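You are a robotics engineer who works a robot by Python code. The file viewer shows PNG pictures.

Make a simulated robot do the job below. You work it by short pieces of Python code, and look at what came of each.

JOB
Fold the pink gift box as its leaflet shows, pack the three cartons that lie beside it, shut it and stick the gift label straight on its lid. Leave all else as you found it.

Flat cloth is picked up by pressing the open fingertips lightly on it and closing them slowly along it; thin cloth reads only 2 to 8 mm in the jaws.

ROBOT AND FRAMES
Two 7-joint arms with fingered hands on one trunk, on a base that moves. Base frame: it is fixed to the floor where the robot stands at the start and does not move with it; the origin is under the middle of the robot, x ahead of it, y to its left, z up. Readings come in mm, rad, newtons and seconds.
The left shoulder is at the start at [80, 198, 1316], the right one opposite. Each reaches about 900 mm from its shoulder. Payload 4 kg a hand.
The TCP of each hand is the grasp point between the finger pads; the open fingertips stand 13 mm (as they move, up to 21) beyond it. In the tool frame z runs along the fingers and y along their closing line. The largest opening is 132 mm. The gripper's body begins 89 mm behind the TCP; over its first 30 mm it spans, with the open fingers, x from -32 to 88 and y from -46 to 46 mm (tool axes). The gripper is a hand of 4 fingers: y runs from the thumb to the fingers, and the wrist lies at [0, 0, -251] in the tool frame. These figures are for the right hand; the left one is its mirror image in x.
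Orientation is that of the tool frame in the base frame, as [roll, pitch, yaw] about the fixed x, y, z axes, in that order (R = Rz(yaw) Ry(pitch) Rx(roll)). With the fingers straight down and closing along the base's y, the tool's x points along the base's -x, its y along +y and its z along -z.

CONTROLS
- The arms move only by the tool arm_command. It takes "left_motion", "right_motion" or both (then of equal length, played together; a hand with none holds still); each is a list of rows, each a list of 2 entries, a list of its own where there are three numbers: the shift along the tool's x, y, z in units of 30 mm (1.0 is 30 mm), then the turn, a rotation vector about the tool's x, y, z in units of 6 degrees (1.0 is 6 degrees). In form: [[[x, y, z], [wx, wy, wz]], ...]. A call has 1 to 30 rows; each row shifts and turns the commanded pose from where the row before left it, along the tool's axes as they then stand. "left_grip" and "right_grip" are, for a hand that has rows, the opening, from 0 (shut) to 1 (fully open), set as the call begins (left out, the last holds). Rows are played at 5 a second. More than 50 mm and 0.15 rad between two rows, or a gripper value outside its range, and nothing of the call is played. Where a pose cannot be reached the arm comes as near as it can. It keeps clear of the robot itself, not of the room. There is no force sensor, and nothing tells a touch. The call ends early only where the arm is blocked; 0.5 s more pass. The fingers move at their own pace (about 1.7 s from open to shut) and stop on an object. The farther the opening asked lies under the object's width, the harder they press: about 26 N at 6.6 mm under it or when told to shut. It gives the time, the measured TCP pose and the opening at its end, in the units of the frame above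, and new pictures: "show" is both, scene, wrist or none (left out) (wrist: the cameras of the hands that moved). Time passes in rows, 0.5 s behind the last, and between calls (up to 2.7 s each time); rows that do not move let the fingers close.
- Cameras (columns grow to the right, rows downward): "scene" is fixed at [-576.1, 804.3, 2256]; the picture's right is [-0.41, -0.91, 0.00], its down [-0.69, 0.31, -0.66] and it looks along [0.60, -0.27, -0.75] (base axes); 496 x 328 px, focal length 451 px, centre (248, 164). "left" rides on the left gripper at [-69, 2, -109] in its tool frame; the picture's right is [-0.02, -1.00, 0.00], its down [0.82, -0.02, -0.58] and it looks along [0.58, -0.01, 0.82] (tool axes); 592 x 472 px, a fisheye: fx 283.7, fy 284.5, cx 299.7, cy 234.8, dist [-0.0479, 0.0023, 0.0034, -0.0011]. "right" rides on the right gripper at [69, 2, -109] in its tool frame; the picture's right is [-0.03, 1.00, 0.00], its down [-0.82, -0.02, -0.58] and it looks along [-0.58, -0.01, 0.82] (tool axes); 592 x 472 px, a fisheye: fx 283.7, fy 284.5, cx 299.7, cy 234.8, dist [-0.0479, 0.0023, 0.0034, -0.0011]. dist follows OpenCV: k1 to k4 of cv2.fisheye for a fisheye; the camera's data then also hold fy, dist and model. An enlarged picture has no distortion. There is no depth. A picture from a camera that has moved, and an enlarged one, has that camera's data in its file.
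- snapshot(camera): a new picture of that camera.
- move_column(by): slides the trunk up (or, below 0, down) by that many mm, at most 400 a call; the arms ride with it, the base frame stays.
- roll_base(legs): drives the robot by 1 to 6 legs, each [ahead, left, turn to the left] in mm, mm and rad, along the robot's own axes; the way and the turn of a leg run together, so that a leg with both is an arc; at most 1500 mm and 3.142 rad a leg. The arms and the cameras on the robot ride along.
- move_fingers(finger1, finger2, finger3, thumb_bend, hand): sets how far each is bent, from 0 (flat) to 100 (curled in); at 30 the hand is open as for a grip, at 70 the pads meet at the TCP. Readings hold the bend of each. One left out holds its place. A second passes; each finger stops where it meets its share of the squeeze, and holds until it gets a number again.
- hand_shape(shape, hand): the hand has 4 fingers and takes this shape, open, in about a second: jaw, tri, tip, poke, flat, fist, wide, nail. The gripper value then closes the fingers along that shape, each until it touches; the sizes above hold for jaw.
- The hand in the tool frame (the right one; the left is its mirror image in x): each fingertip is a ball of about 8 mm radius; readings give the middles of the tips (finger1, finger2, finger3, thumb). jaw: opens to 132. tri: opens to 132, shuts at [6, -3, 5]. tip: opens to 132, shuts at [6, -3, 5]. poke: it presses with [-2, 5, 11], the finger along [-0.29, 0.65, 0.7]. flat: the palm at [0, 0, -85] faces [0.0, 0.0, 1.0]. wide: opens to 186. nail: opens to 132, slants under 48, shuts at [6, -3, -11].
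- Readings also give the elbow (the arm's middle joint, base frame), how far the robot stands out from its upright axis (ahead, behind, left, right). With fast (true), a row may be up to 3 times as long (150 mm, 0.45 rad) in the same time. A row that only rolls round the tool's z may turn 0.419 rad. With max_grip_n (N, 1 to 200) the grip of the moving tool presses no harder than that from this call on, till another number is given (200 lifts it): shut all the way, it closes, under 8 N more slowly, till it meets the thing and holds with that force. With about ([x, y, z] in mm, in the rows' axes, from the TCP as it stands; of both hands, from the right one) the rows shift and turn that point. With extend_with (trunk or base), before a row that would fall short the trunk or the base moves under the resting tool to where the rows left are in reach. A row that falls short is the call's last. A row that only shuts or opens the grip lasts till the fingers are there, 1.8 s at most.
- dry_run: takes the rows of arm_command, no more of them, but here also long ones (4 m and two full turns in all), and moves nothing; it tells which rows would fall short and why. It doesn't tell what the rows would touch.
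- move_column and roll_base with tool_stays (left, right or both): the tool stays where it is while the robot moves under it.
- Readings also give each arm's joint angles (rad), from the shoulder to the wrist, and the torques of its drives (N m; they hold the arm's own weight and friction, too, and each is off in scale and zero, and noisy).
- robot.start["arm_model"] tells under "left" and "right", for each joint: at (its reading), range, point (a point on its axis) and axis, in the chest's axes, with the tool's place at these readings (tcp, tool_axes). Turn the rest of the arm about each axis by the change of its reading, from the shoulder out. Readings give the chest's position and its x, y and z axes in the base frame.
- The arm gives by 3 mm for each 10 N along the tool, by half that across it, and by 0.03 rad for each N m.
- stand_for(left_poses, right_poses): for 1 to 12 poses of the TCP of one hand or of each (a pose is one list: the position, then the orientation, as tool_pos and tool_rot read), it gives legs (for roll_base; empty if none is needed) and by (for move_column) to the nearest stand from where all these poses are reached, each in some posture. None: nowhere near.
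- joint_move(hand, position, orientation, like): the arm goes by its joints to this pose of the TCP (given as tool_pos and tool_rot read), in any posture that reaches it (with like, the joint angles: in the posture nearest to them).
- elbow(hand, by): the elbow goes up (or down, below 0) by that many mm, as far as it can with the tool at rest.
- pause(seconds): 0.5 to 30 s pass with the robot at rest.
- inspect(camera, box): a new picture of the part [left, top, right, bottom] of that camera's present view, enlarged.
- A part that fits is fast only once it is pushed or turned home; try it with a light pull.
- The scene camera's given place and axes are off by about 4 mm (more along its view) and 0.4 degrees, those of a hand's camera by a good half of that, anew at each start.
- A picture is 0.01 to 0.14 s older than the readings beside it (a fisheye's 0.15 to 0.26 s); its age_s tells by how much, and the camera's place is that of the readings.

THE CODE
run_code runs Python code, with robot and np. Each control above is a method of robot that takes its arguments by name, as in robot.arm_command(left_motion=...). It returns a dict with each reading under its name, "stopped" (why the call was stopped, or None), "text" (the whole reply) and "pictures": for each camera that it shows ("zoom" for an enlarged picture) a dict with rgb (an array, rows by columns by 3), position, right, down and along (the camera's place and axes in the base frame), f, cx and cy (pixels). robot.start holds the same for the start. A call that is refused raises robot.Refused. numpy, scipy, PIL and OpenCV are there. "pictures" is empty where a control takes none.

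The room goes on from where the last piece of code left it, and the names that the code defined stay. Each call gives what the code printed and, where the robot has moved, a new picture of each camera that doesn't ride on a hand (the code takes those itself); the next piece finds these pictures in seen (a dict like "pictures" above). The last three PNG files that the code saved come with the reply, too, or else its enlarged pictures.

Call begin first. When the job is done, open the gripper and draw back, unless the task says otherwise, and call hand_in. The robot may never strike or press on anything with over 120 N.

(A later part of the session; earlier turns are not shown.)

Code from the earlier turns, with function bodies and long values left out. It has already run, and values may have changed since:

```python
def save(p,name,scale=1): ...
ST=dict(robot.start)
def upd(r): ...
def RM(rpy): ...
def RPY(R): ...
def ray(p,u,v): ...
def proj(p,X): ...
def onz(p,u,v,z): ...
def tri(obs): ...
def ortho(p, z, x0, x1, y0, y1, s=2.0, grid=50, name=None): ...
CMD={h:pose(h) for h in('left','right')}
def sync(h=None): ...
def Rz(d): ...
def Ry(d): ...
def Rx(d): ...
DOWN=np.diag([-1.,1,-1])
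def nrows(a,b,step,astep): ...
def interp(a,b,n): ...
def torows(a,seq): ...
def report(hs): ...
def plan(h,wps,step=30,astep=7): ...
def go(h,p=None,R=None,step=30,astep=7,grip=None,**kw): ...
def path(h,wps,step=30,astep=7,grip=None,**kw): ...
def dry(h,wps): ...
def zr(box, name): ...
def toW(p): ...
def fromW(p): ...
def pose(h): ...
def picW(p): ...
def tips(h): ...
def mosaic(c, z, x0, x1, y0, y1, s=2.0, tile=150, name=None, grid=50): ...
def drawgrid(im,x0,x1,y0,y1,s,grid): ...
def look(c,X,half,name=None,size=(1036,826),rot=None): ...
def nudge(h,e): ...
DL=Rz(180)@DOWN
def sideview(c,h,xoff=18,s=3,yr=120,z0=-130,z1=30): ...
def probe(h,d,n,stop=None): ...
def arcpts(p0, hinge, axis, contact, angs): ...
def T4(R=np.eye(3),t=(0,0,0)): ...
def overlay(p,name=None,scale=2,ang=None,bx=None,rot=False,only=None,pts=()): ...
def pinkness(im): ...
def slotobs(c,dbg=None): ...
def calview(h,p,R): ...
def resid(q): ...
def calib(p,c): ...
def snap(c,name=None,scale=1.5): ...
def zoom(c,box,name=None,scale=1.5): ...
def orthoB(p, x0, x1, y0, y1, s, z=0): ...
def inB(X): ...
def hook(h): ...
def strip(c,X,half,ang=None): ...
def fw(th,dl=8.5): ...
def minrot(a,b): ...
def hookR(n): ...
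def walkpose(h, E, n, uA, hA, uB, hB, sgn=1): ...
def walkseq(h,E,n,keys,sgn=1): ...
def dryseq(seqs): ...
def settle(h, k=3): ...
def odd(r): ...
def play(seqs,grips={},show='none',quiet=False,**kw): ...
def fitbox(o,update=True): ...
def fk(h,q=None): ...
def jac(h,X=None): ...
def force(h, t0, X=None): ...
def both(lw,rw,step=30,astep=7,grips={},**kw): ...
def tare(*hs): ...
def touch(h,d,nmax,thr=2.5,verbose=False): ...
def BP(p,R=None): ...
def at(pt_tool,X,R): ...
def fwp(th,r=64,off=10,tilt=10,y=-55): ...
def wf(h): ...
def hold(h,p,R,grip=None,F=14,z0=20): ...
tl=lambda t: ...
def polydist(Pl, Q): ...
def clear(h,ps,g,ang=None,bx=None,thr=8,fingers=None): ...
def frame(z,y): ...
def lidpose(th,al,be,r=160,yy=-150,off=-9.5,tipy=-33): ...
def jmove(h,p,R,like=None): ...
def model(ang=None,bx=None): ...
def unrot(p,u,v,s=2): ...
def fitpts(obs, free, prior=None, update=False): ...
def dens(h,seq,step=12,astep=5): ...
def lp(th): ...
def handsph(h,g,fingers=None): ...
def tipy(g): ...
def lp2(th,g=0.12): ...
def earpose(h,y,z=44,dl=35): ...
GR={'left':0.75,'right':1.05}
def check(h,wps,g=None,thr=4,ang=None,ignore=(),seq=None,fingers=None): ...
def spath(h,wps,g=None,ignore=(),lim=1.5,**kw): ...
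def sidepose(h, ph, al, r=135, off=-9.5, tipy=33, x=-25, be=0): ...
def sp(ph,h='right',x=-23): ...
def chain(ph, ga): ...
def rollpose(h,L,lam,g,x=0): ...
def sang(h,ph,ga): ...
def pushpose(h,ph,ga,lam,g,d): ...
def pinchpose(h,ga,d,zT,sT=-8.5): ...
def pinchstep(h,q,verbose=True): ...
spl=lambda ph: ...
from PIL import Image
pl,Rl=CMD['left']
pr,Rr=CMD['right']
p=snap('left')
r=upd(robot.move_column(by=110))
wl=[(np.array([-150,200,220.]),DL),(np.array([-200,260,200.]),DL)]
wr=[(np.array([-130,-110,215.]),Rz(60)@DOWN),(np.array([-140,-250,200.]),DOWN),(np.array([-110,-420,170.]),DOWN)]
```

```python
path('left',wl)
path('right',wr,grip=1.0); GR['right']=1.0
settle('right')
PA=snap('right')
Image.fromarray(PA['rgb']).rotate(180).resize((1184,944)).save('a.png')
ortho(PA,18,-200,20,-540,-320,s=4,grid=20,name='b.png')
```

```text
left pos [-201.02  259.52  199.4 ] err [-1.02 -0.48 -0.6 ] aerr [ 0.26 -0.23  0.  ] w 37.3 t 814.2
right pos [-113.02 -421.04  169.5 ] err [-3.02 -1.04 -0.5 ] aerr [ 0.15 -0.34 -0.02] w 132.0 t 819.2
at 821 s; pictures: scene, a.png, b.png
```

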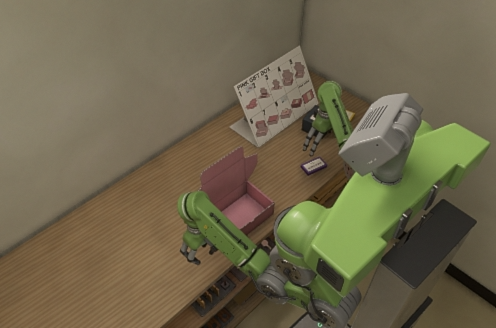

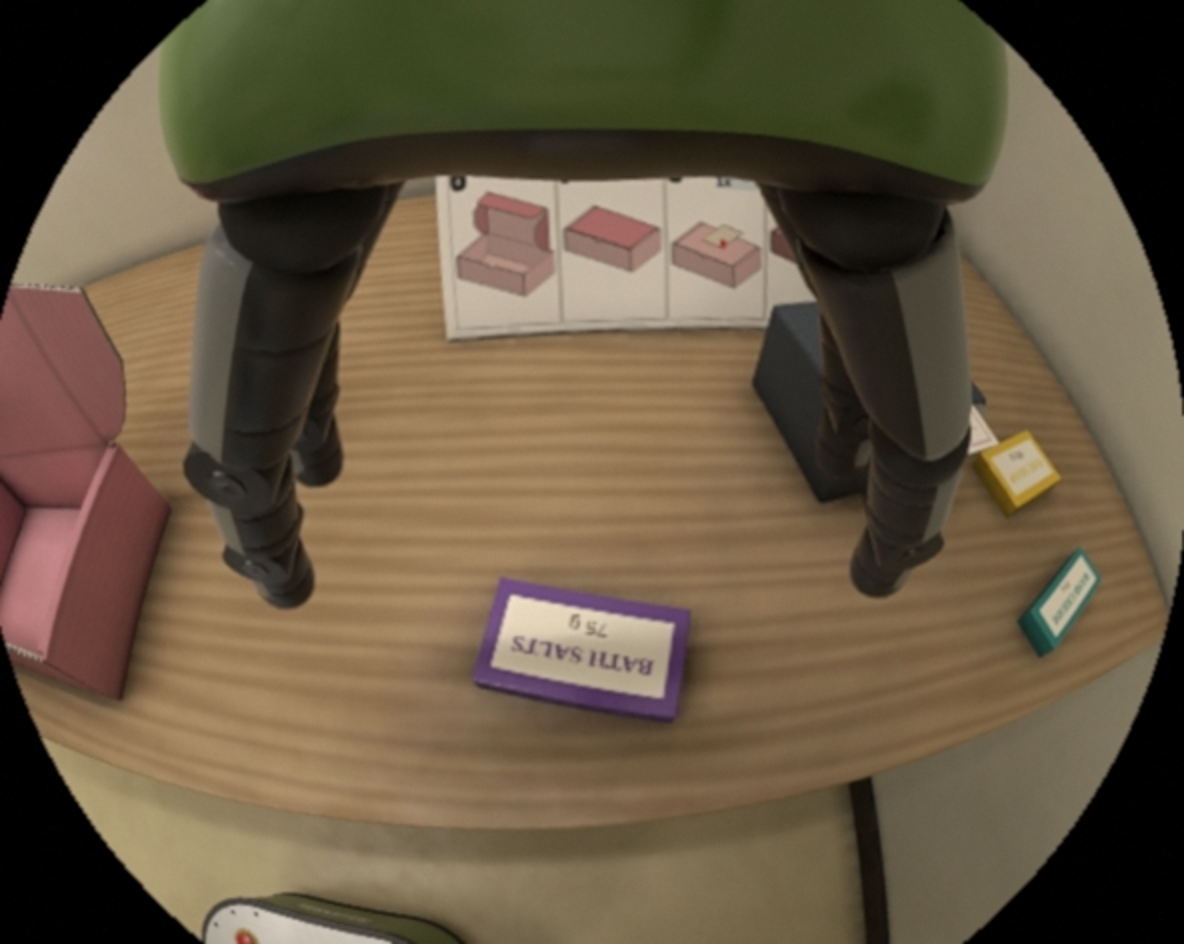

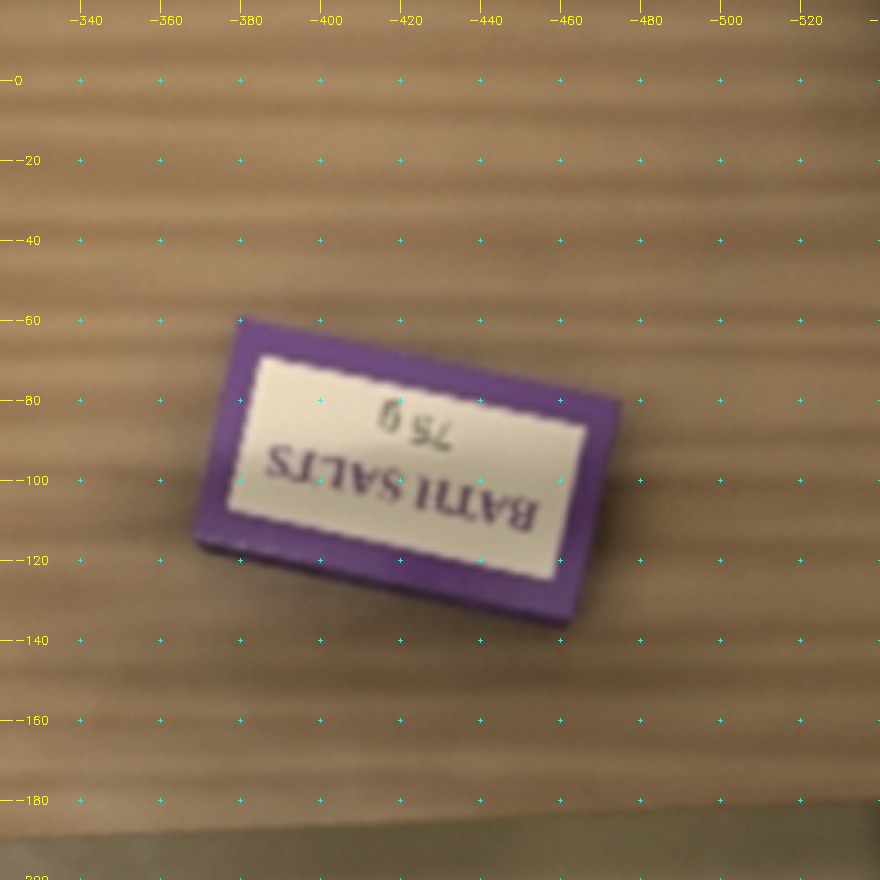

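```python
print(dry('right',[(np.array([-100,-560,190.]),Rz(-30)@DOWN)]))
print(dry('right',[(np.array([-100,-650,190.]),Rz(-45)@DOWN)]))
print(dry('right',[(np.array([-100,-750,190.]),Rz(-45)@DOWN)]))
print(dry('right',[(np.array([-100,-560,190.]),Rz(-45)@DOWN)]))
```

```text
every row is in reach
right fingertips at the last pose, as now bent (base frame): [[489.0, -38.0, 985.0], [524.0, -46.0, 985.0], [491.0, -190.0, 986.0], [455.0, -182.0, 986.0]]
every row is in reach
right fingertips at the last pose, as now bent (base frame): [[535.0, -126.0, 985.0], [567.0, -143.0, 985.0], [498.0, -274.0, 986.0], [465.0, -256.0, 986.0]]
right hand would fall short: row 3 (row 3: the arm is stretched; short by 67.0 mm and 0.157 rad; no clear posture reaches the last pose from here; it does with the base 71.0 mm ahead and -71.0 to the left; it does with the tool turned by [-0.244, -0.471, 0.0] rad about the base axes; with extend_with the robot looks for a place from which the rows are in reach)
right fingertips at the last pose, as now bent (base frame): [[565.0, -221.0, 985.0], [597.0, -238.0, 985.0], [528.0, -369.0, 986.0], [495.0, -352.0, 986.0]]
every row is in reach
right fingertips at the last pose, as now bent (base frame): [[508.0, -40.0, 985.0], [540.0, -57.0, 985.0], [471.0, -188.0, 986.0], [439.0, -170.0, 986.0]]
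at 821 s; pictures: scene
```

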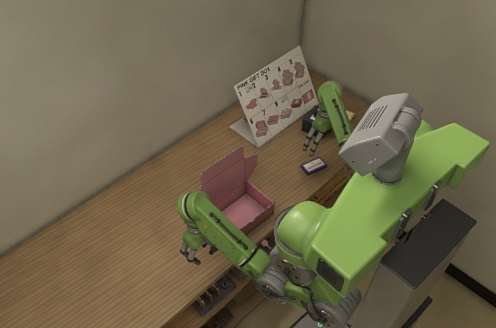

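```python
go('right',np.array([-100,-650,190.]),Rz(-45)@DOWN)
settle('right')
PB=snap('right')
Image.fromarray(PB['rgb']).rotate(180).resize((1184,944)).save('a.png')
ortho(PB,20,-200,200,-1000,-320,s=1.8,grid=50,name='b.png')
```

```text
right pos [ -99.82 -650.02  191.2 ] err [ 0.18 -0.02  1.2 ] aerr [-0.02 -0.31 -0.06] w 132.0 t 823.6
at 826 s; pictures: scene, a.png, b.png
```

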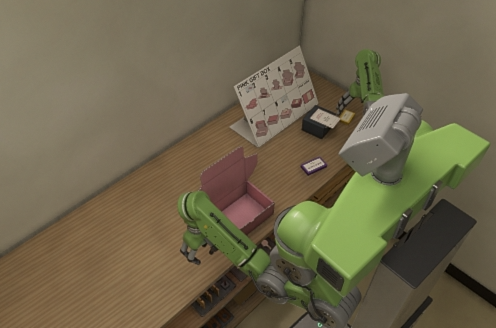

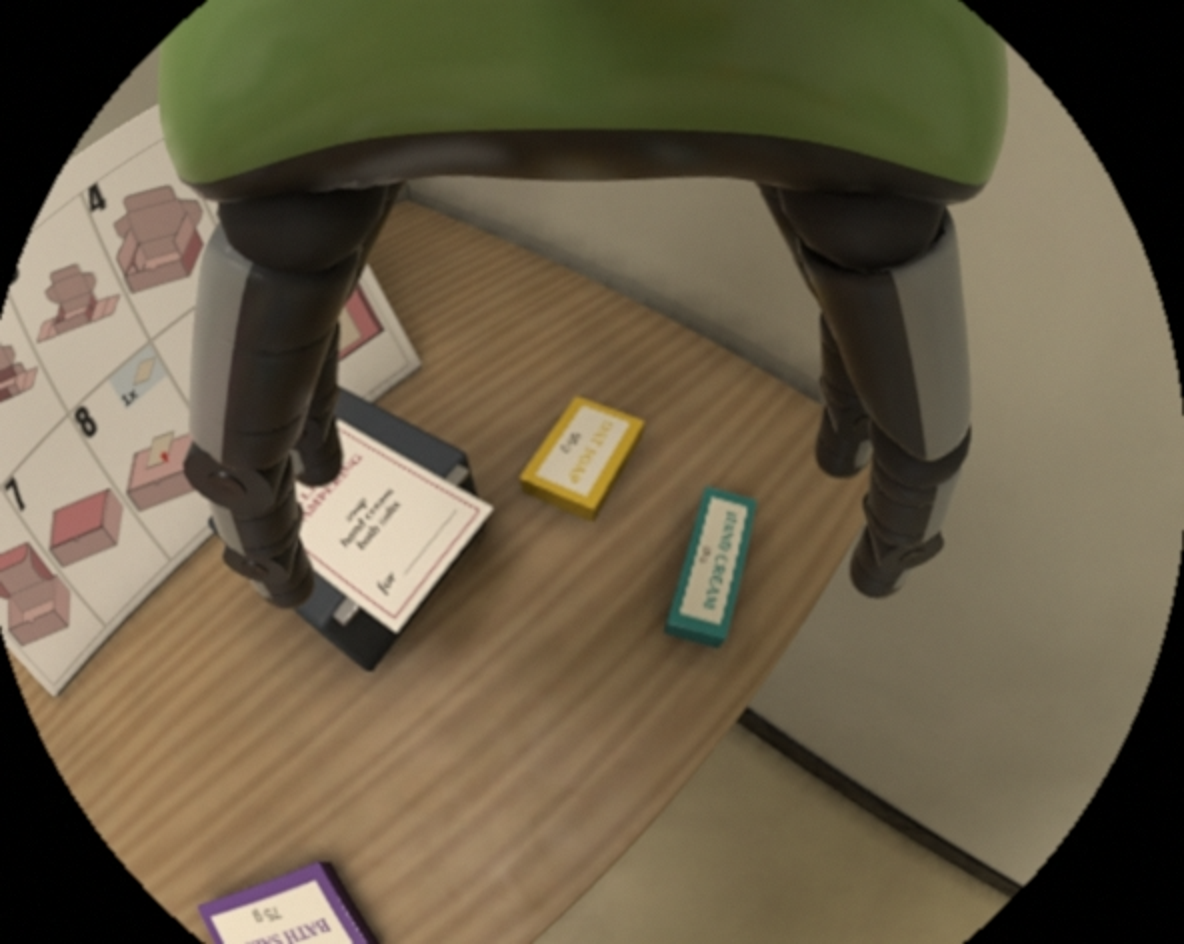

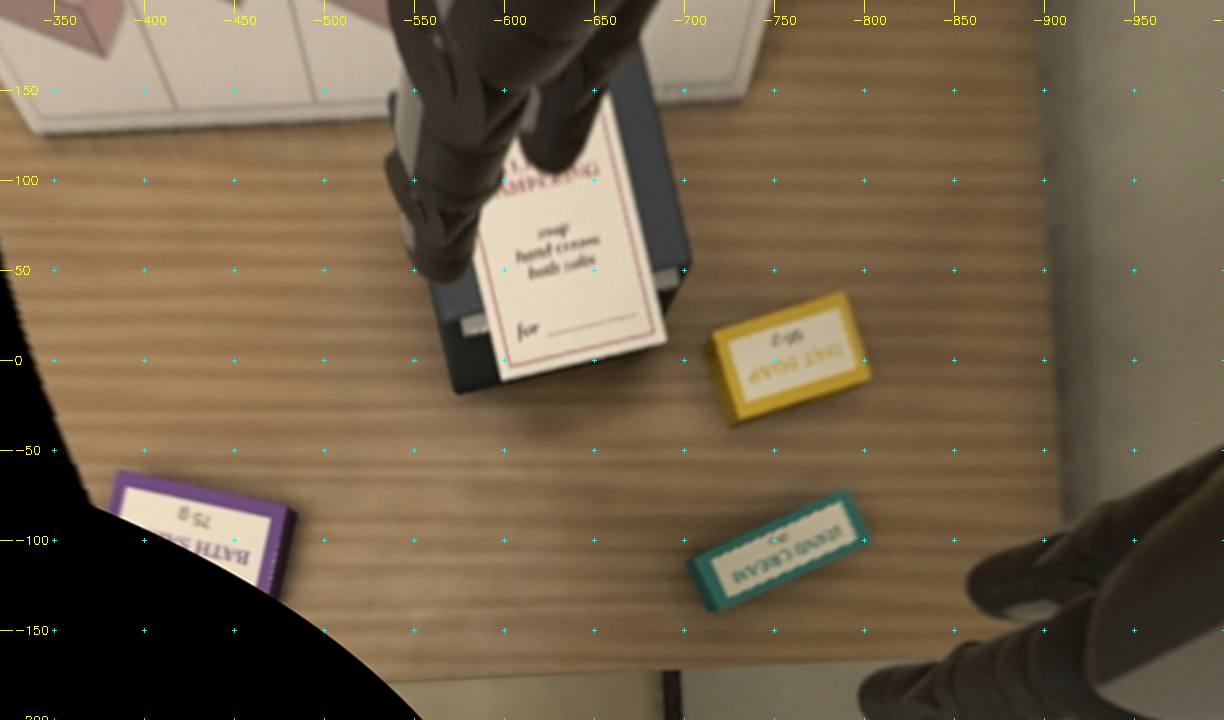

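```python
def T2(*o):
    return tri([(p,)+tuple(unrot(p,u,v)) for p,u,v in o])
for nm,a,b in [('salts FL',(501,578),(199,906)),('salts FR',(691,610),(321,863)),
  ('soap',(981,454),(525,478)),('soap',(1028,432),(577,397)),('soap',(1060,477),(645,420)),('soap',(1015,503),(596,508)),
  ('cream',(1082,549),(705,489)),('cream',(1102,577),(756,499)),('cream',(1051,646),(724,634)),('cream',(1029,613),(668,623))]:
    print(nm,T2((PA,)+a,(PB,)+b))
look('right',np.array([0,-760,20.]),70,'a.png')
look('right',np.array([-105,-755,20.]),70,'b.png')
look('right',np.array([30,-630,70.]),90,'c.png')
```

```text
salts FL (array([ -56.21, -378.53,   10.21]), [0.9732378714585305, 0.97323787145853])
salts FR (array([ -78.55, -476.39,   12.75]), [1.2355536607710476, 1.235553660770968])
soap (array([  20.39, -721.53,   11.7 ]), [1.32334886601906, 1.323348866019104])
soap (array([  41.66, -791.61,   15.68]), [0.12751527332695337, 0.12751527332691573])
soap (array([  -3.33, -810.73,   12.45]), [1.0561619497060688, 1.0561619497060633])
soap (array([ -25.71, -736.15,   11.71]), [2.57117764891321, 2.571177648913307])
cream (array([ -71.09, -789.26,   19.05]), [0.5561175955263593, 0.5561175955264003])
cream (array([ -97.39, -807.87,   16.13]), [0.8958380723641801, 0.8958380723641723])
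cream (array([-134.43, -726.13,    8.81]), [1.1676754856474565, 1.1676754856474751])
cream (array([-107.56, -709.33,   11.49]), [0.399242678846922, 0.3992426788469527])
at 826 s; pictures: a.png, b.png, c.png
```

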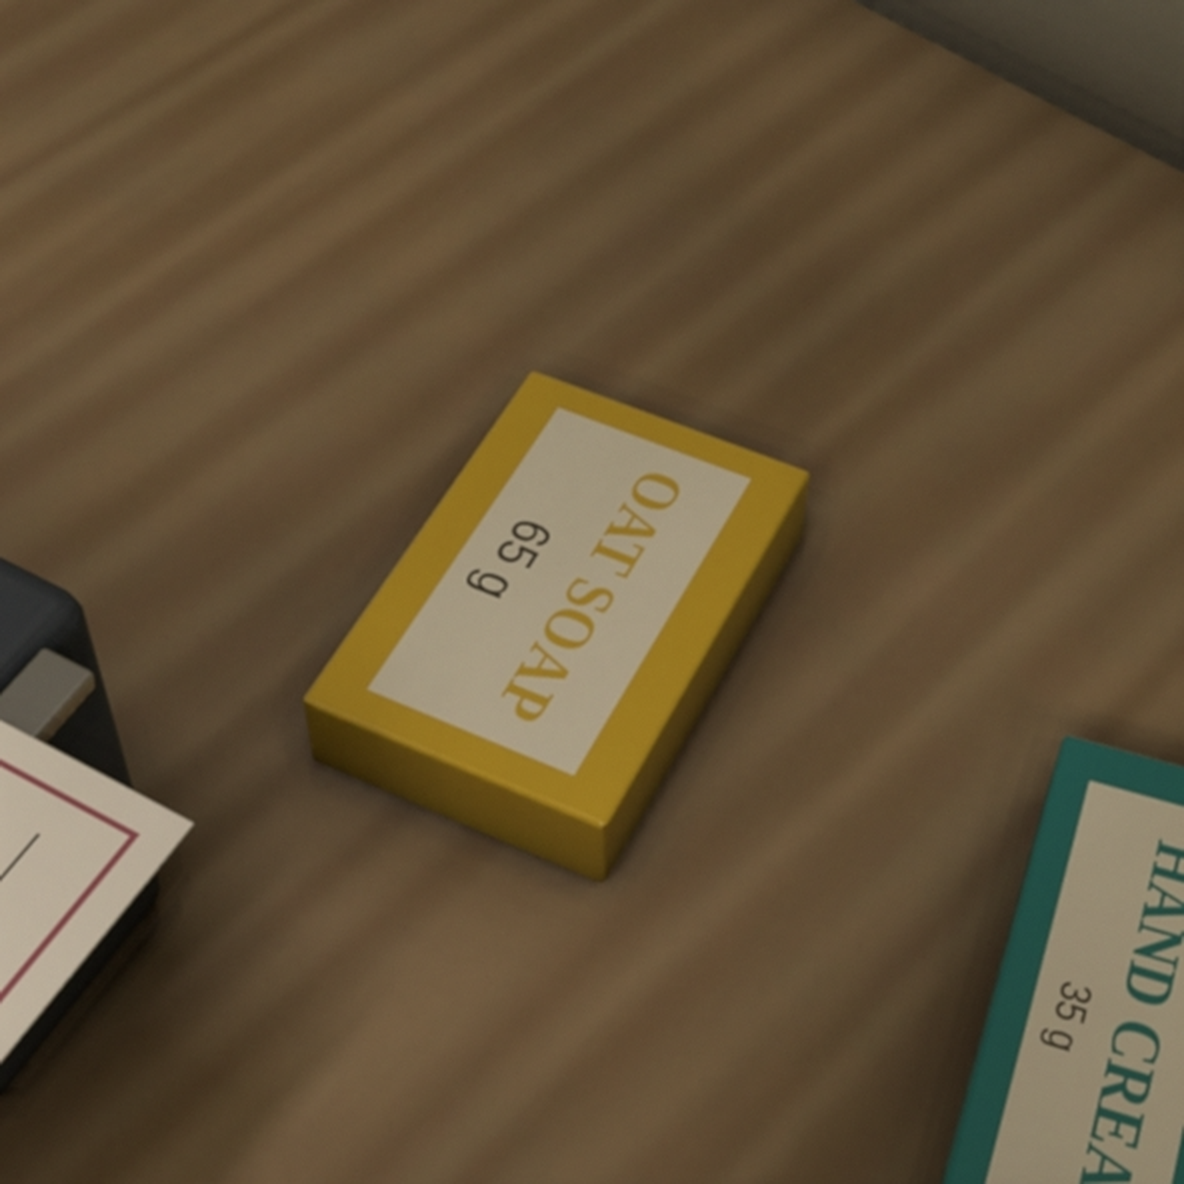

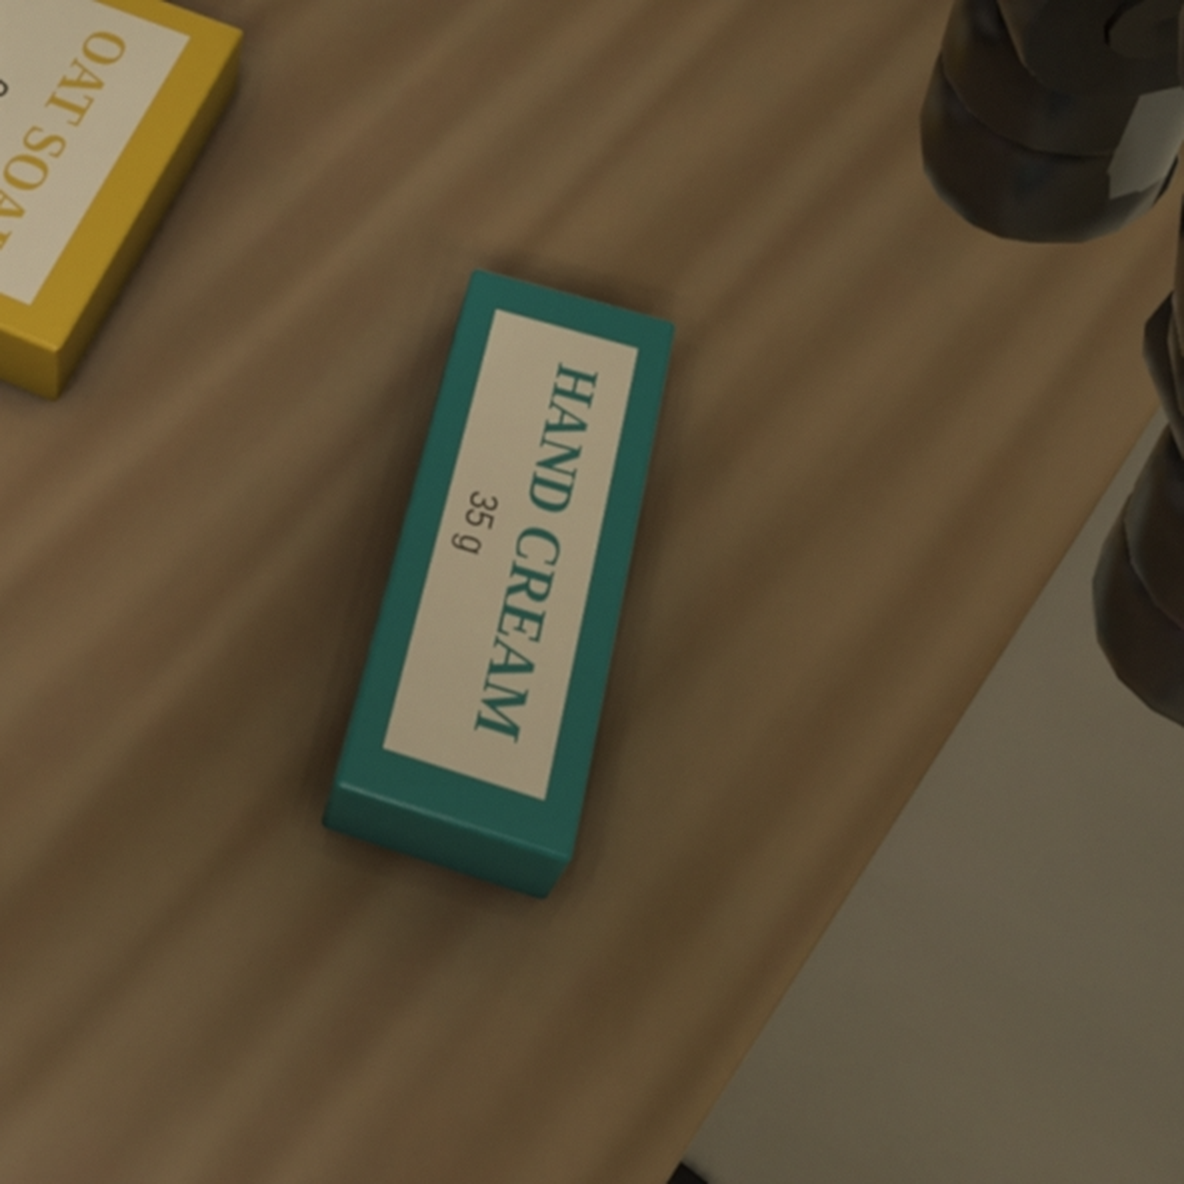

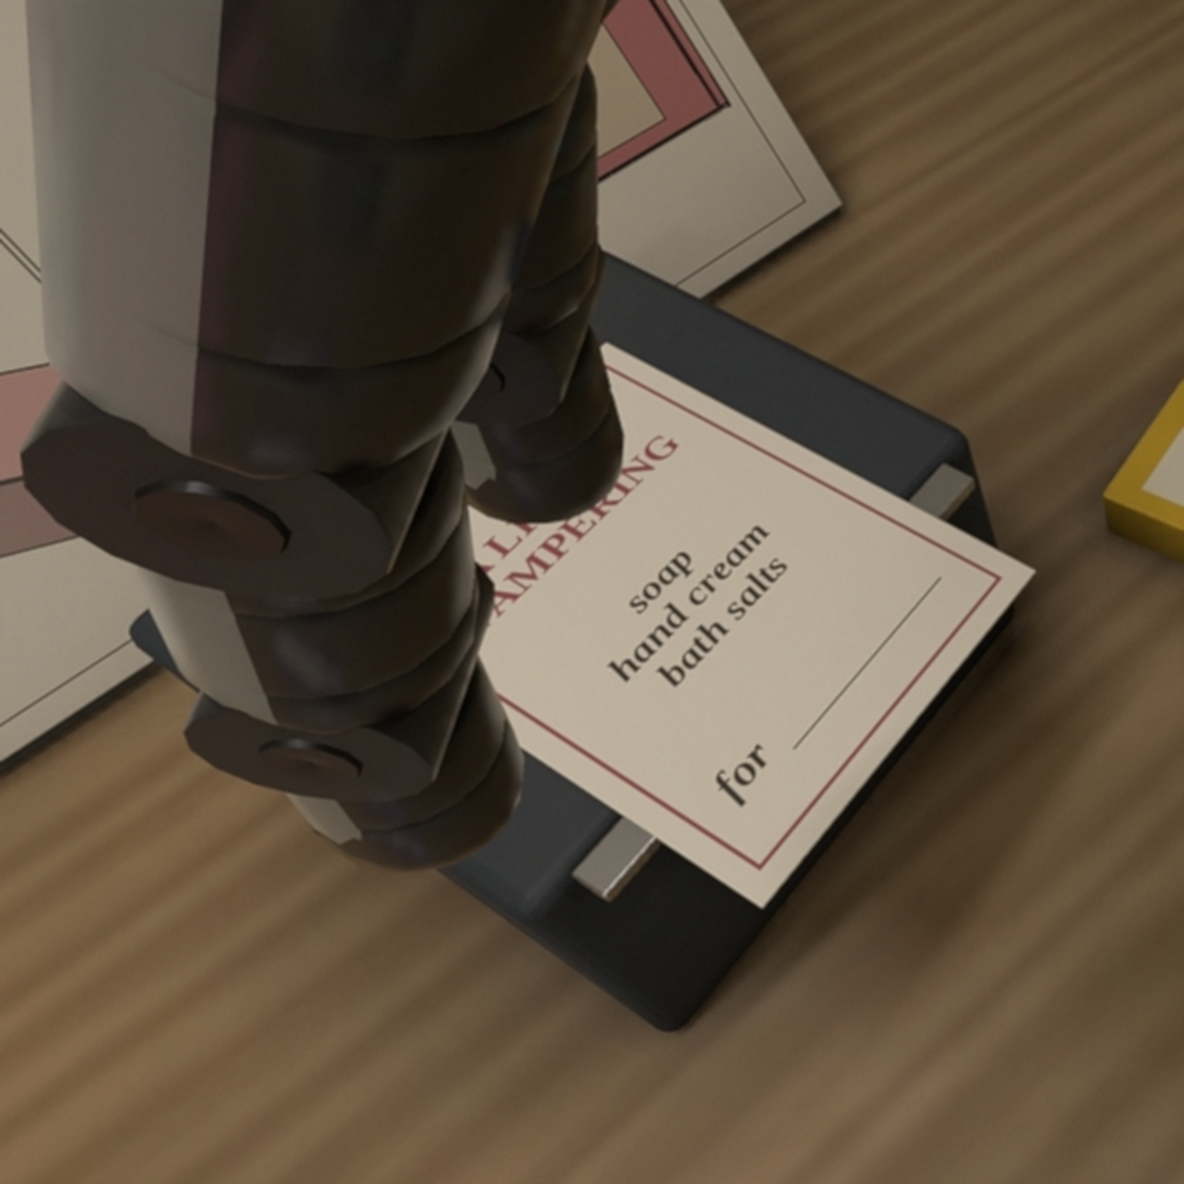

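```python
go('right',np.array([-90,-430,190.]),Rz(-73)@DOWN,grip=0.6); GR['right']=0.6
def base():
    b=ST['robot x, y, heading']; w=toW(np.array([b[0],b[1],800.])); return np.round(w[:2],1), round(np.degrees(b[2])-17.3,2)
print(base(), ST['stands out'])
r=upd(robot.roll_base(legs=[[50,-330,0]])); print(r['stopped'],base()); sync(); report(['left','right'])
print(dry('right',[(np.array([3,-762,150.]),Rz(-73)@DOWN),(np.array([3,-762,16.]),Rz(-73)@DOWN)]))
```

```text
right pos [ -91.46 -429.85  190.  ] err [-1.46  0.15 -0.  ] aerr [ 0.04 -0.14  0.43] w 78.9 t 829.0
(array([-614.9,  -13.9]), np.float64(0.06)) [601.0, 275.0, 333.0, 477.0]
None (array([-562.4, -339.7]), np.float64(0.06))
left pos [-149.53  -70.84  198.3 ] err [0. 0. 0.] aerr [0. 0. 0.] w 37.3 t 831.9
right pos [ -40.75 -759.33  189.4 ] err [0. 0. 0.] aerr [0. 0. 0.] w 78.9 t 831.9
every row is in reach
right fingertips at the last pose, as now bent (base frame): [[677.0, -233.0, 812.0], [698.0, -262.0, 812.0], [620.0, -316.0, 812.0], [598.0, -285.0, 811.0]]
at 832 s; pictures: scene
```

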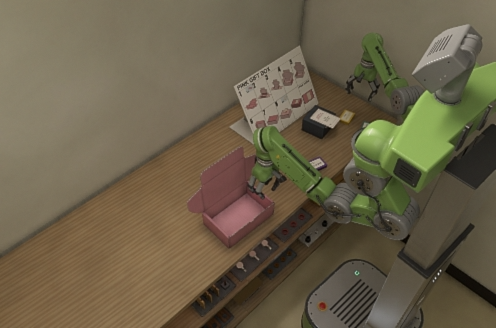

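```python
go('right',np.array([3,-762,120.]),Rz(-73)@DOWN); settle('right')
PC=snap('right')
Image.fromarray(PC['rgb']).rotate(180).resize((1184,944)).save('a.png')
ortho(PC,15,-160,70,-840,-670,s=4.5,grid=20,name='b.png')
ortho(PB,15,-160,70,-840,-670,s=4.5,grid=20,name='c.png')
print(ST['stands out'])
```

```text
right pos [   3.15 -760.65  122.8 ] err [0.15 1.35 2.8 ] aerr [ 0.07  0.18 -0.14] w 79.0 t 832.9
[645.0, 275.0, 333.0, 478.0]
at 835 s; pictures: scene, a.png, b.png, c.png
```

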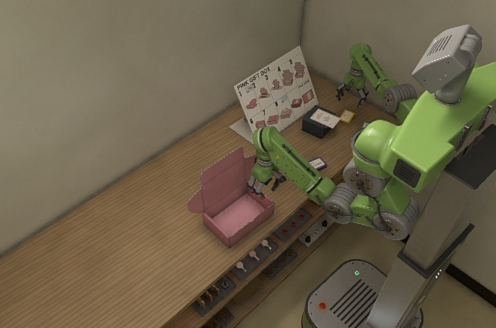

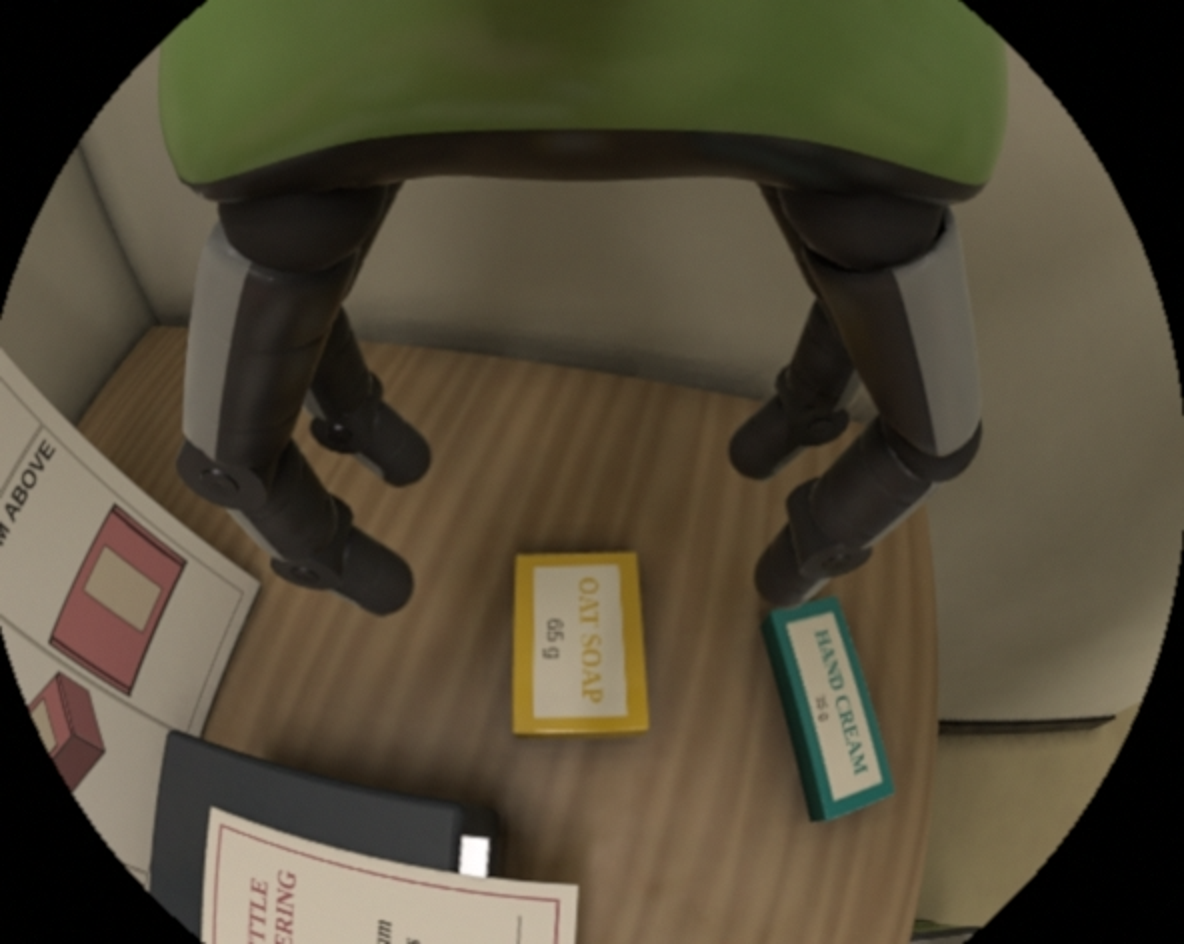

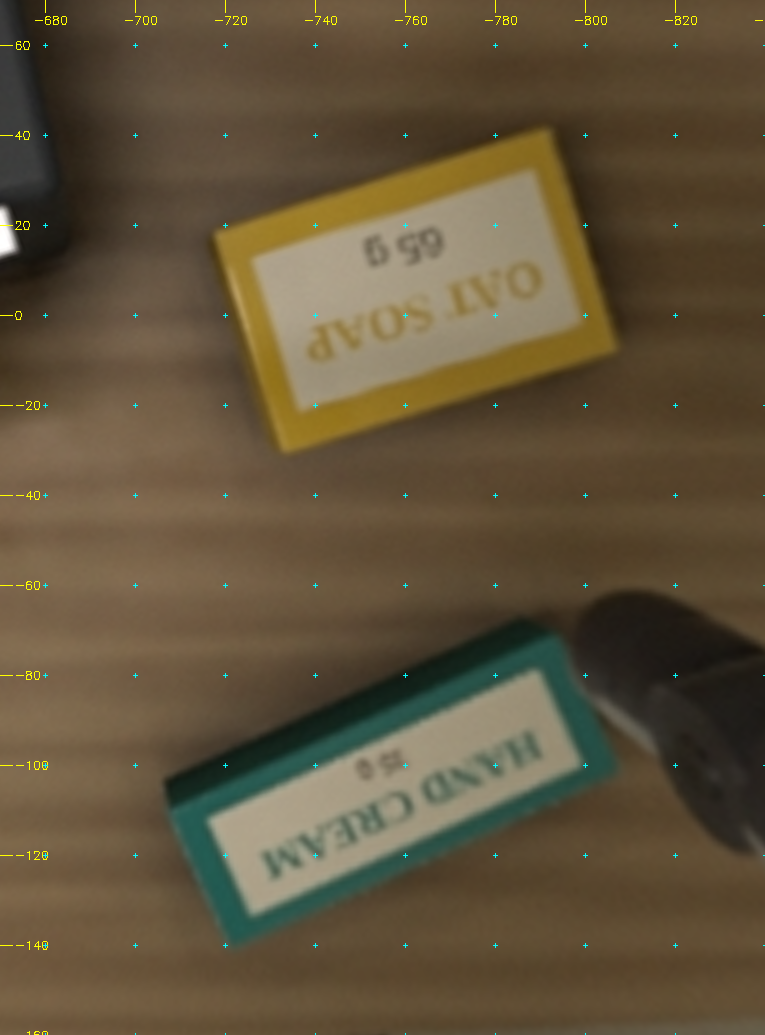

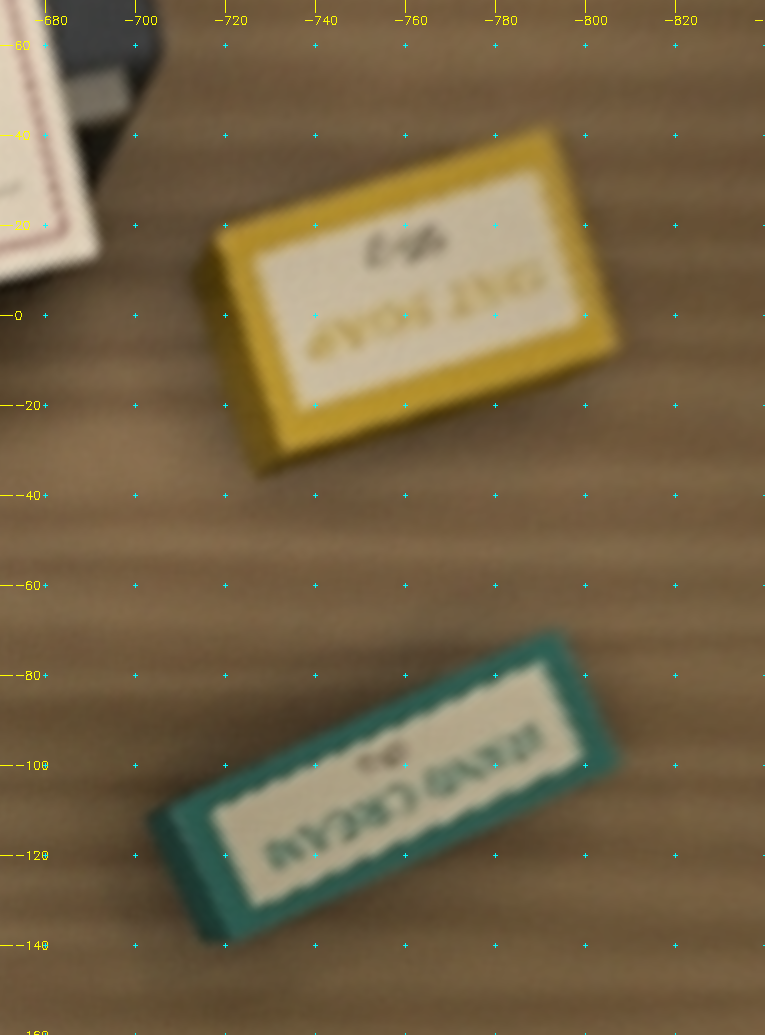

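```python
print('label corners',T2((PB,493,509),(PC,579,885)),T2((PB,339,421),(PC,211,807)))
Rs=Rz(-72.7)@DOWN
go('right',np.array([5.5,-762.5,45.]),Rs,grip=0.52); GR['right']=0.52; settle('right')
go('right',np.array([5.5,-762.5,21.]),Rs,step=8); settle('right')
tare('right')
print(touch('right',np.array([0,0,-1.]),7,thr=2.5,verbose=True))
report(['right']); print(tips('right'))
p=snap('right'); Image.fromarray(p['rgb']).rotate(180).resize((1184,944)).save('a.png')
```

```text
label corners (array([ -19.98, -672.1 ,   73.97]), [0.31024497908185145, 0.3102449790819366]) (array([  91.47, -645.93,   73.62]), [0.2916618750718696, 0.2916618750718114])
right pos [   6.66 -764.15   45.7 ] err [ 1.16 -1.65  0.7 ] aerr [-0.04 -0.05  0.02] w 65.7 t 835.9
right pos [   4.84 -763.27   20.3 ] err [-0.66 -0.77 -0.7 ] aerr [ 0.12  0.19 -0.04] w 67.6 t 838.9
[   5.77 -762.2    20.23] [ 0.41  0.19 -0.33] [ 1.   -0.86 -1.72]
[   5.77 -762.2    19.23] [-0.71  0.96 -0.03] [ 0.13  0.13 -0.54]
[   5.77 -762.2    18.23] [0.85 0.26 0.17] [ 0.12 -0.19 -0.91]
[   5.77 -762.2    17.23] [-0.55  0.8  -0.93] [ 0.26 -0.23 -0.79]
[   5.77 -762.2    16.23] [-0.22  0.17 -0.63] [ 0.5  -0.1  -0.89]
[   5.77 -762.2    15.23] [ 0.55 -2.37  0.07] [ 0.24 -0.22 -0.36]
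[   5.77 -762.2    14.23] [-0.34 -0.52  0.97] [ 0.84 -0.2   0.54]
right NO touch cmd [   5.77 -762.2    14.23] pos [   5.43 -762.72   15.2 ] f [ 0.84 -0.2   0.54]
None
right pos [   5.43 -762.72   15.2 ] err [-0.34 -0.52  0.97] aerr [-0.02 -0.2  -0.13] w 68.2 t 845.0
[[  40.69 -732.48    9.93]
 [  50.87 -767.85   10.92]
 [ -28.61 -792.79   10.68]
 [ -40.17 -756.7    10.58]]
at 845 s; pictures: scene, a.png
```

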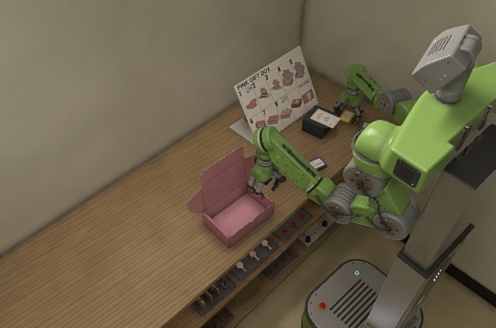

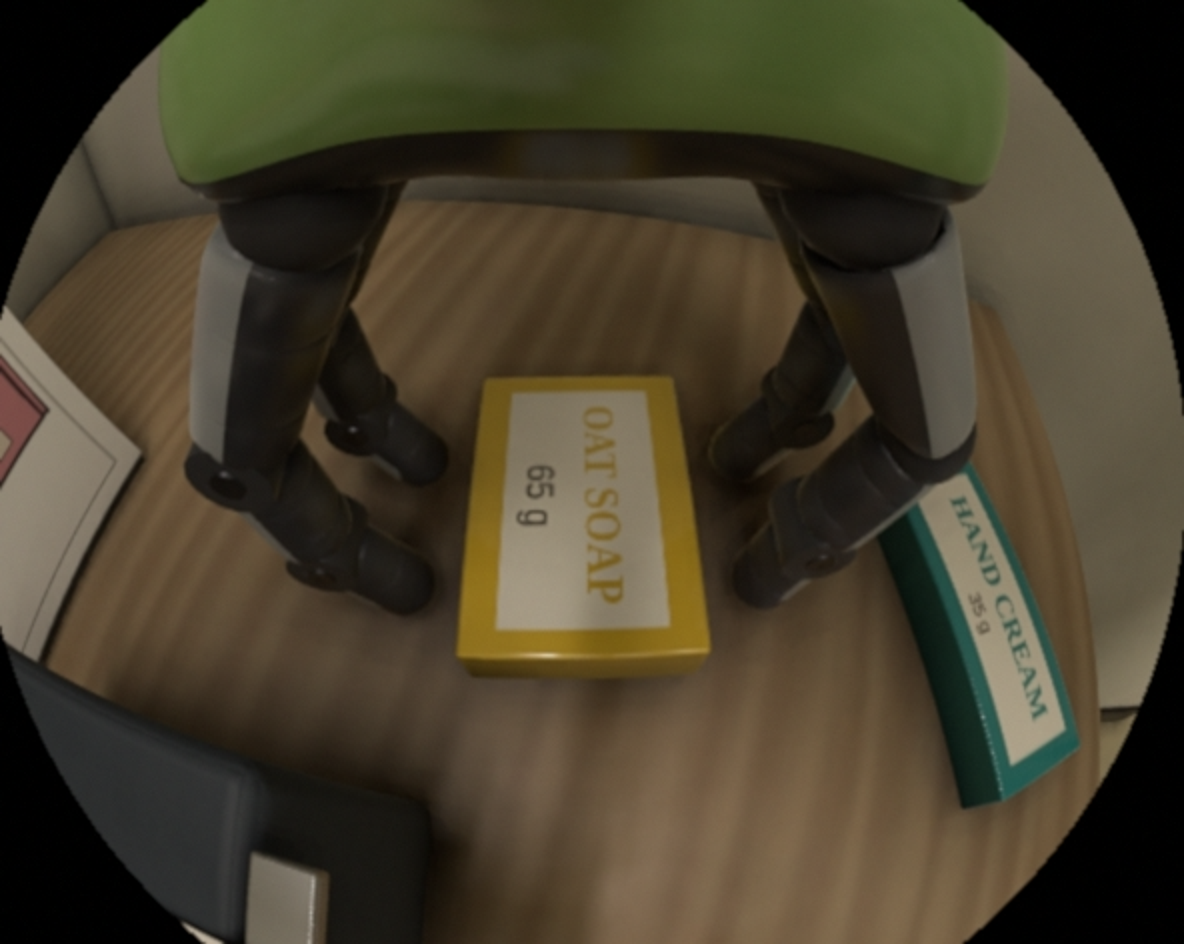

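```python
p0,R0_=CMD['right']
p1=p0+[0,0,1.2]
play({'right':[(p1,R0_)]*8},grips={'right':0.2},max_grip_n=12)
print(tips('right'))
go('right',p1+[0,0,25],R0_,step=8)
p=snap('right'); Image.fromarray(p['rgb']).rotate(180).resize((1184,944)).save('a.png')
```

```text
right pos [   5.5  -762.85   16.1 ] err [-0.27 -0.65  0.67] aerr [ 0.05 -0.04 -0.13] w 46.4 t 846.6
[[  30.88 -736.59   11.18]
 [  40.64 -770.62   10.81]
 [ -18.83 -789.18   11.01]
 [ -29.76 -753.41   11.29]]
right pos [   5.42 -762.09   39.7 ] err [-0.35  0.11 -0.73] aerr [ 0.05 -0.04 -0.13] w 46.4 t 847.9
at 848 s; pictures: scene, a.png
```

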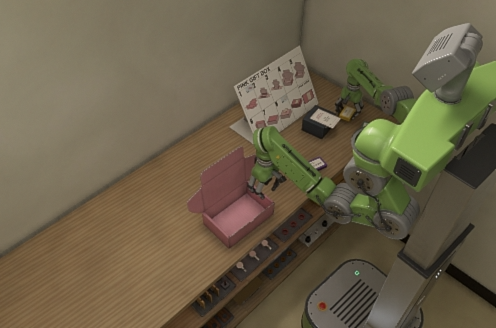

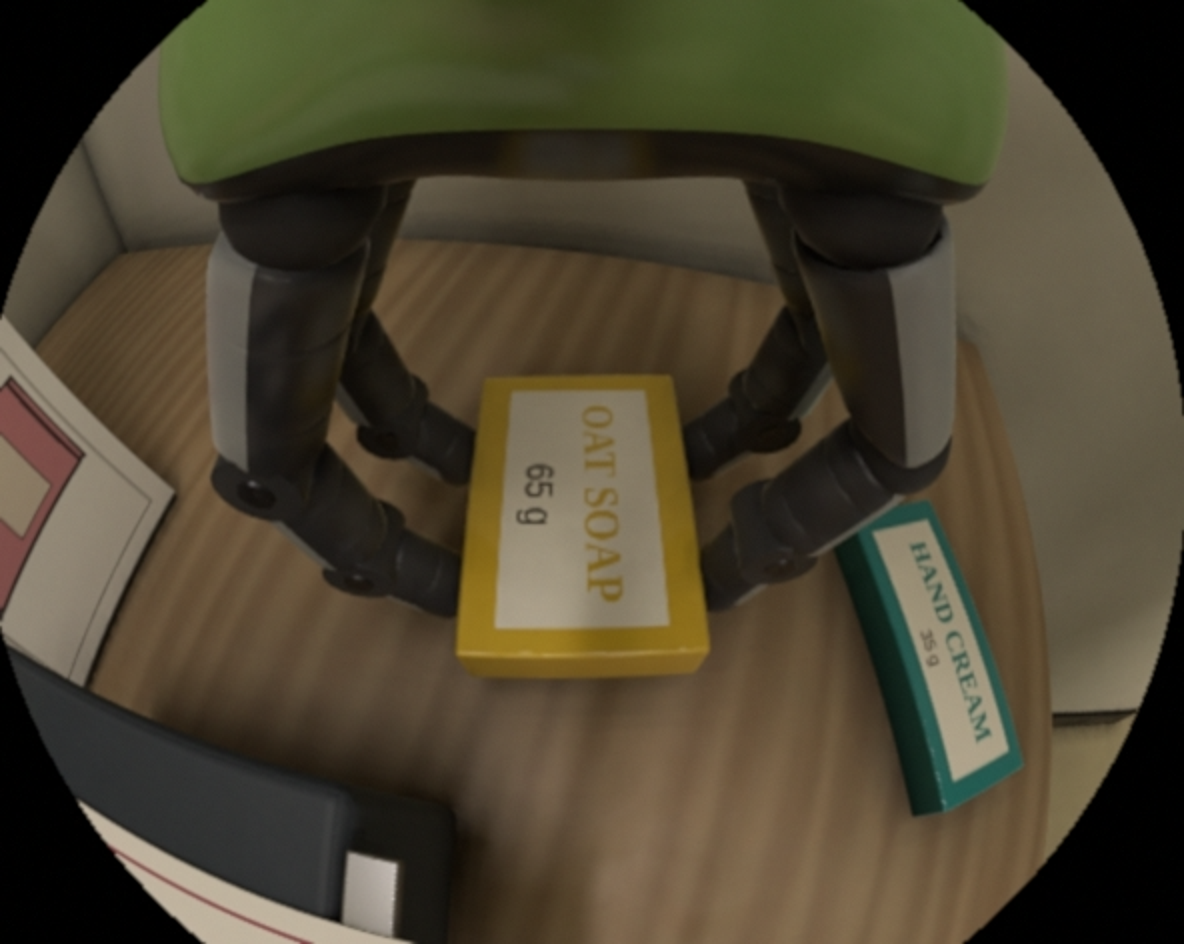

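```python
GR['right']=0.36
path('right',[(np.array([5,-762,150.]),R0_),(np.array([-70,-700,170.]),Rz(-40)@DOWN),(np.array([-80,-600,170.]),DOWN)],step=25)
r=upd(robot.roll_base(legs=[[-50,300,0]])); print(r['stopped'],base()); sync(); report(['left','right'])
P=BP(np.array([-3,-44,130.]),DOWN); print(P[0])
wp=[(np.array([-130,-150,160.]),DOWN),P]
print(check('right',wp),dry('right',wp))
p=snap('right'); overlay(p,'a.png',rot=True)
```

```text
right pos [ -79.98 -599.12  168.6 ] err [ 0.02  0.88 -1.4 ] aerr [-0.15  0.06  0.04] w 46.4 t 851.6
None (array([-616.2,  -35.3]), np.float64(0.06))
left pos [-203.22  230.25  200.  ] err [0. 0. 0.] aerr [0. 0. 0.] w 37.3 t 853.9
right pos [-129.4  -298.42  169.  ] err [0. 0. 0.] aerr [0. 0. 0.] w 46.4 t 853.9
[-83.45 -48.85 132.  ]
{} every row is in reach
right fingertips at the last pose, as now bent (base frame): [[325.0, 405.0, 926.0], [359.0, 416.0, 926.0], [379.0, 356.0, 927.0], [344.0, 345.0, 927.0]]
at 854 s; pictures: scene, a.png
```

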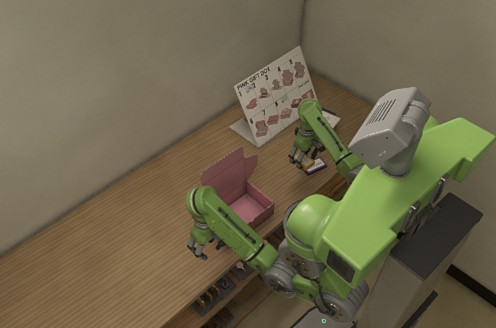

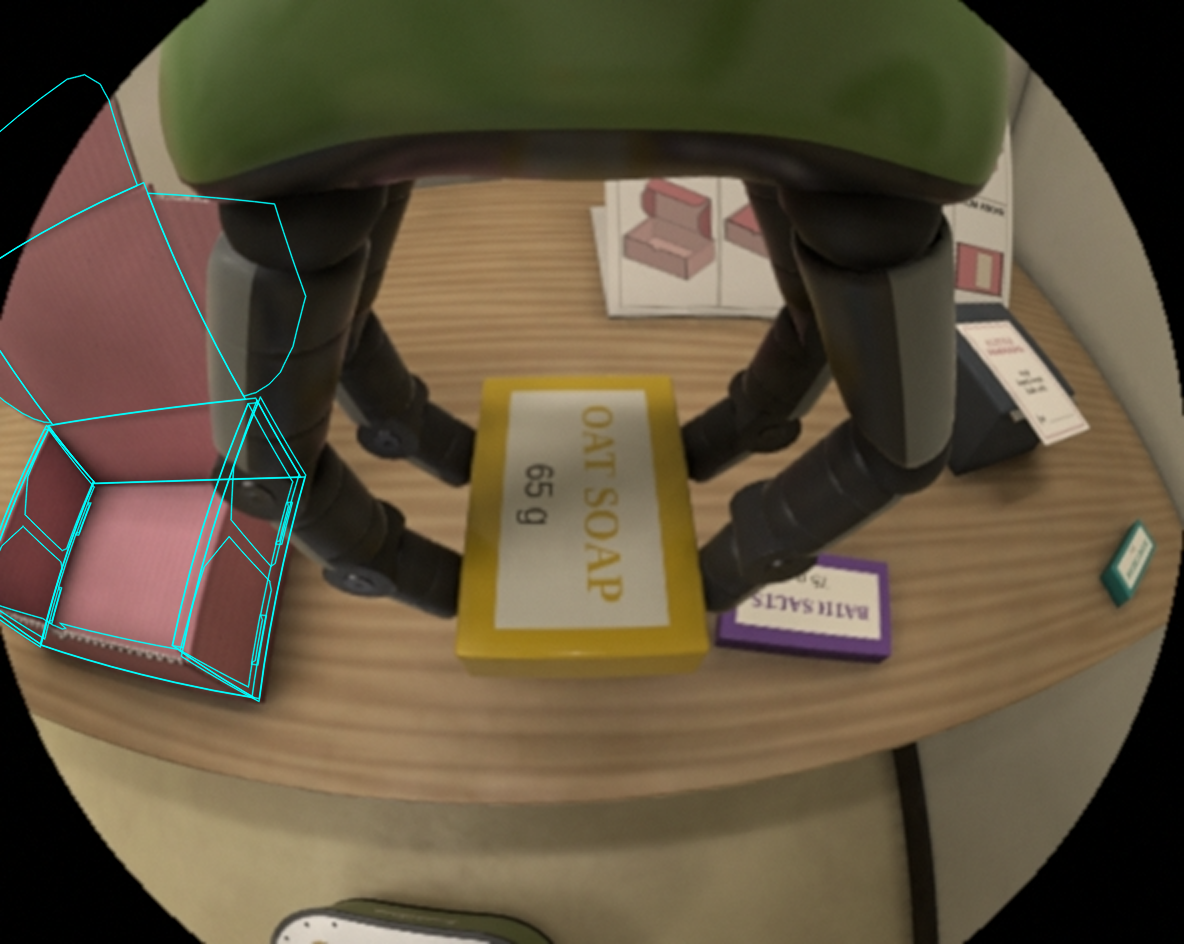

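```python
path('right',wp,step=30); settle('right')
for y in (-40,-44,-48):
    for g in (0.36,0.46):
        print(y,g,clear('right',BP(np.array([-3,y,16.]),DOWN),g,thr=12))
p=snap('right'); overlay(p,'a.png',rot=True)
```

```text
right pos [-83.22 -45.93 130.1 ] err [ 0.23  2.92 -1.9 ] aerr [-0.09  0.11 -0.09] w 46.4 t 856.8
-40 0.36 {'floor': (1.7, 'f1.tip'), 'FR': (8.2, 'th.prox'), 'BR': (8.2, 'f3.prox'), 'R': (11.5, 'f3.prox'), 'R1': (7.8, 'th.prox'), 'R2': (4.3, 'f3.prox'), 'table': (4.7, 'f1.tip')}
-40 0.46 {'floor': (1.7, 'f1.tip'), 'FR': (5.0, 'th.prox'), 'BR': (5.1, 'f3.prox'), 'R': (8.3, 'f3.prox'), 'R1': (4.5, 'th.prox'), 'R2': (1.1, 'f3.prox'), 'table': (4.7, 'f1.tip')}
-44 0.36 {'floor': (1.7, 'f1.tip'), 'FR': (4.2, 'th.prox'), 'BR': (4.2, 'f3.prox'), 'R': (7.5, 'f3.prox'), 'R1': (4.4, 'f3.prox'), 'R2': (0.3, 'f3.prox'), 'table': (4.7, 'f1.tip')}
-44 0.46 {'floor': (1.7, 'f1.tip'), 'FR': (1.0, 'th.prox'), 'BR': (1.1, 'f3.prox'), 'R': (4.3, 'f3.prox'), 'R1': (1.4, 'f3.prox'), 'R2': (-2.9, 'f3.prox'), 'table': (4.7, 'f1.tip')}
-48 0.36 {'floor': (1.7, 'f1.tip'), 'FR': (0.2, 'th.prox'), 'BR': (0.2, 'f3.prox'), 'R': (3.5, 'f3.prox'), 'R1': (0.7, 'f3.prox'), 'R2': (-3.7, 'f3.prox'), 'table': (4.7, 'f1.tip')}
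-48 0.46 {'floor': (1.7, 'f1.tip'), 'FR': (-3.0, 'th.prox'), 'BR': (-2.8, 'f3.prox'), 'R': (0.3, 'f3.prox'), 'R1': (-2.2, 'f3.prox'), 'R2': (-6.9, 'f3.prox'), 'table': (4.7, 'f1.tip')}
at 859 s; pictures: scene, a.png
```

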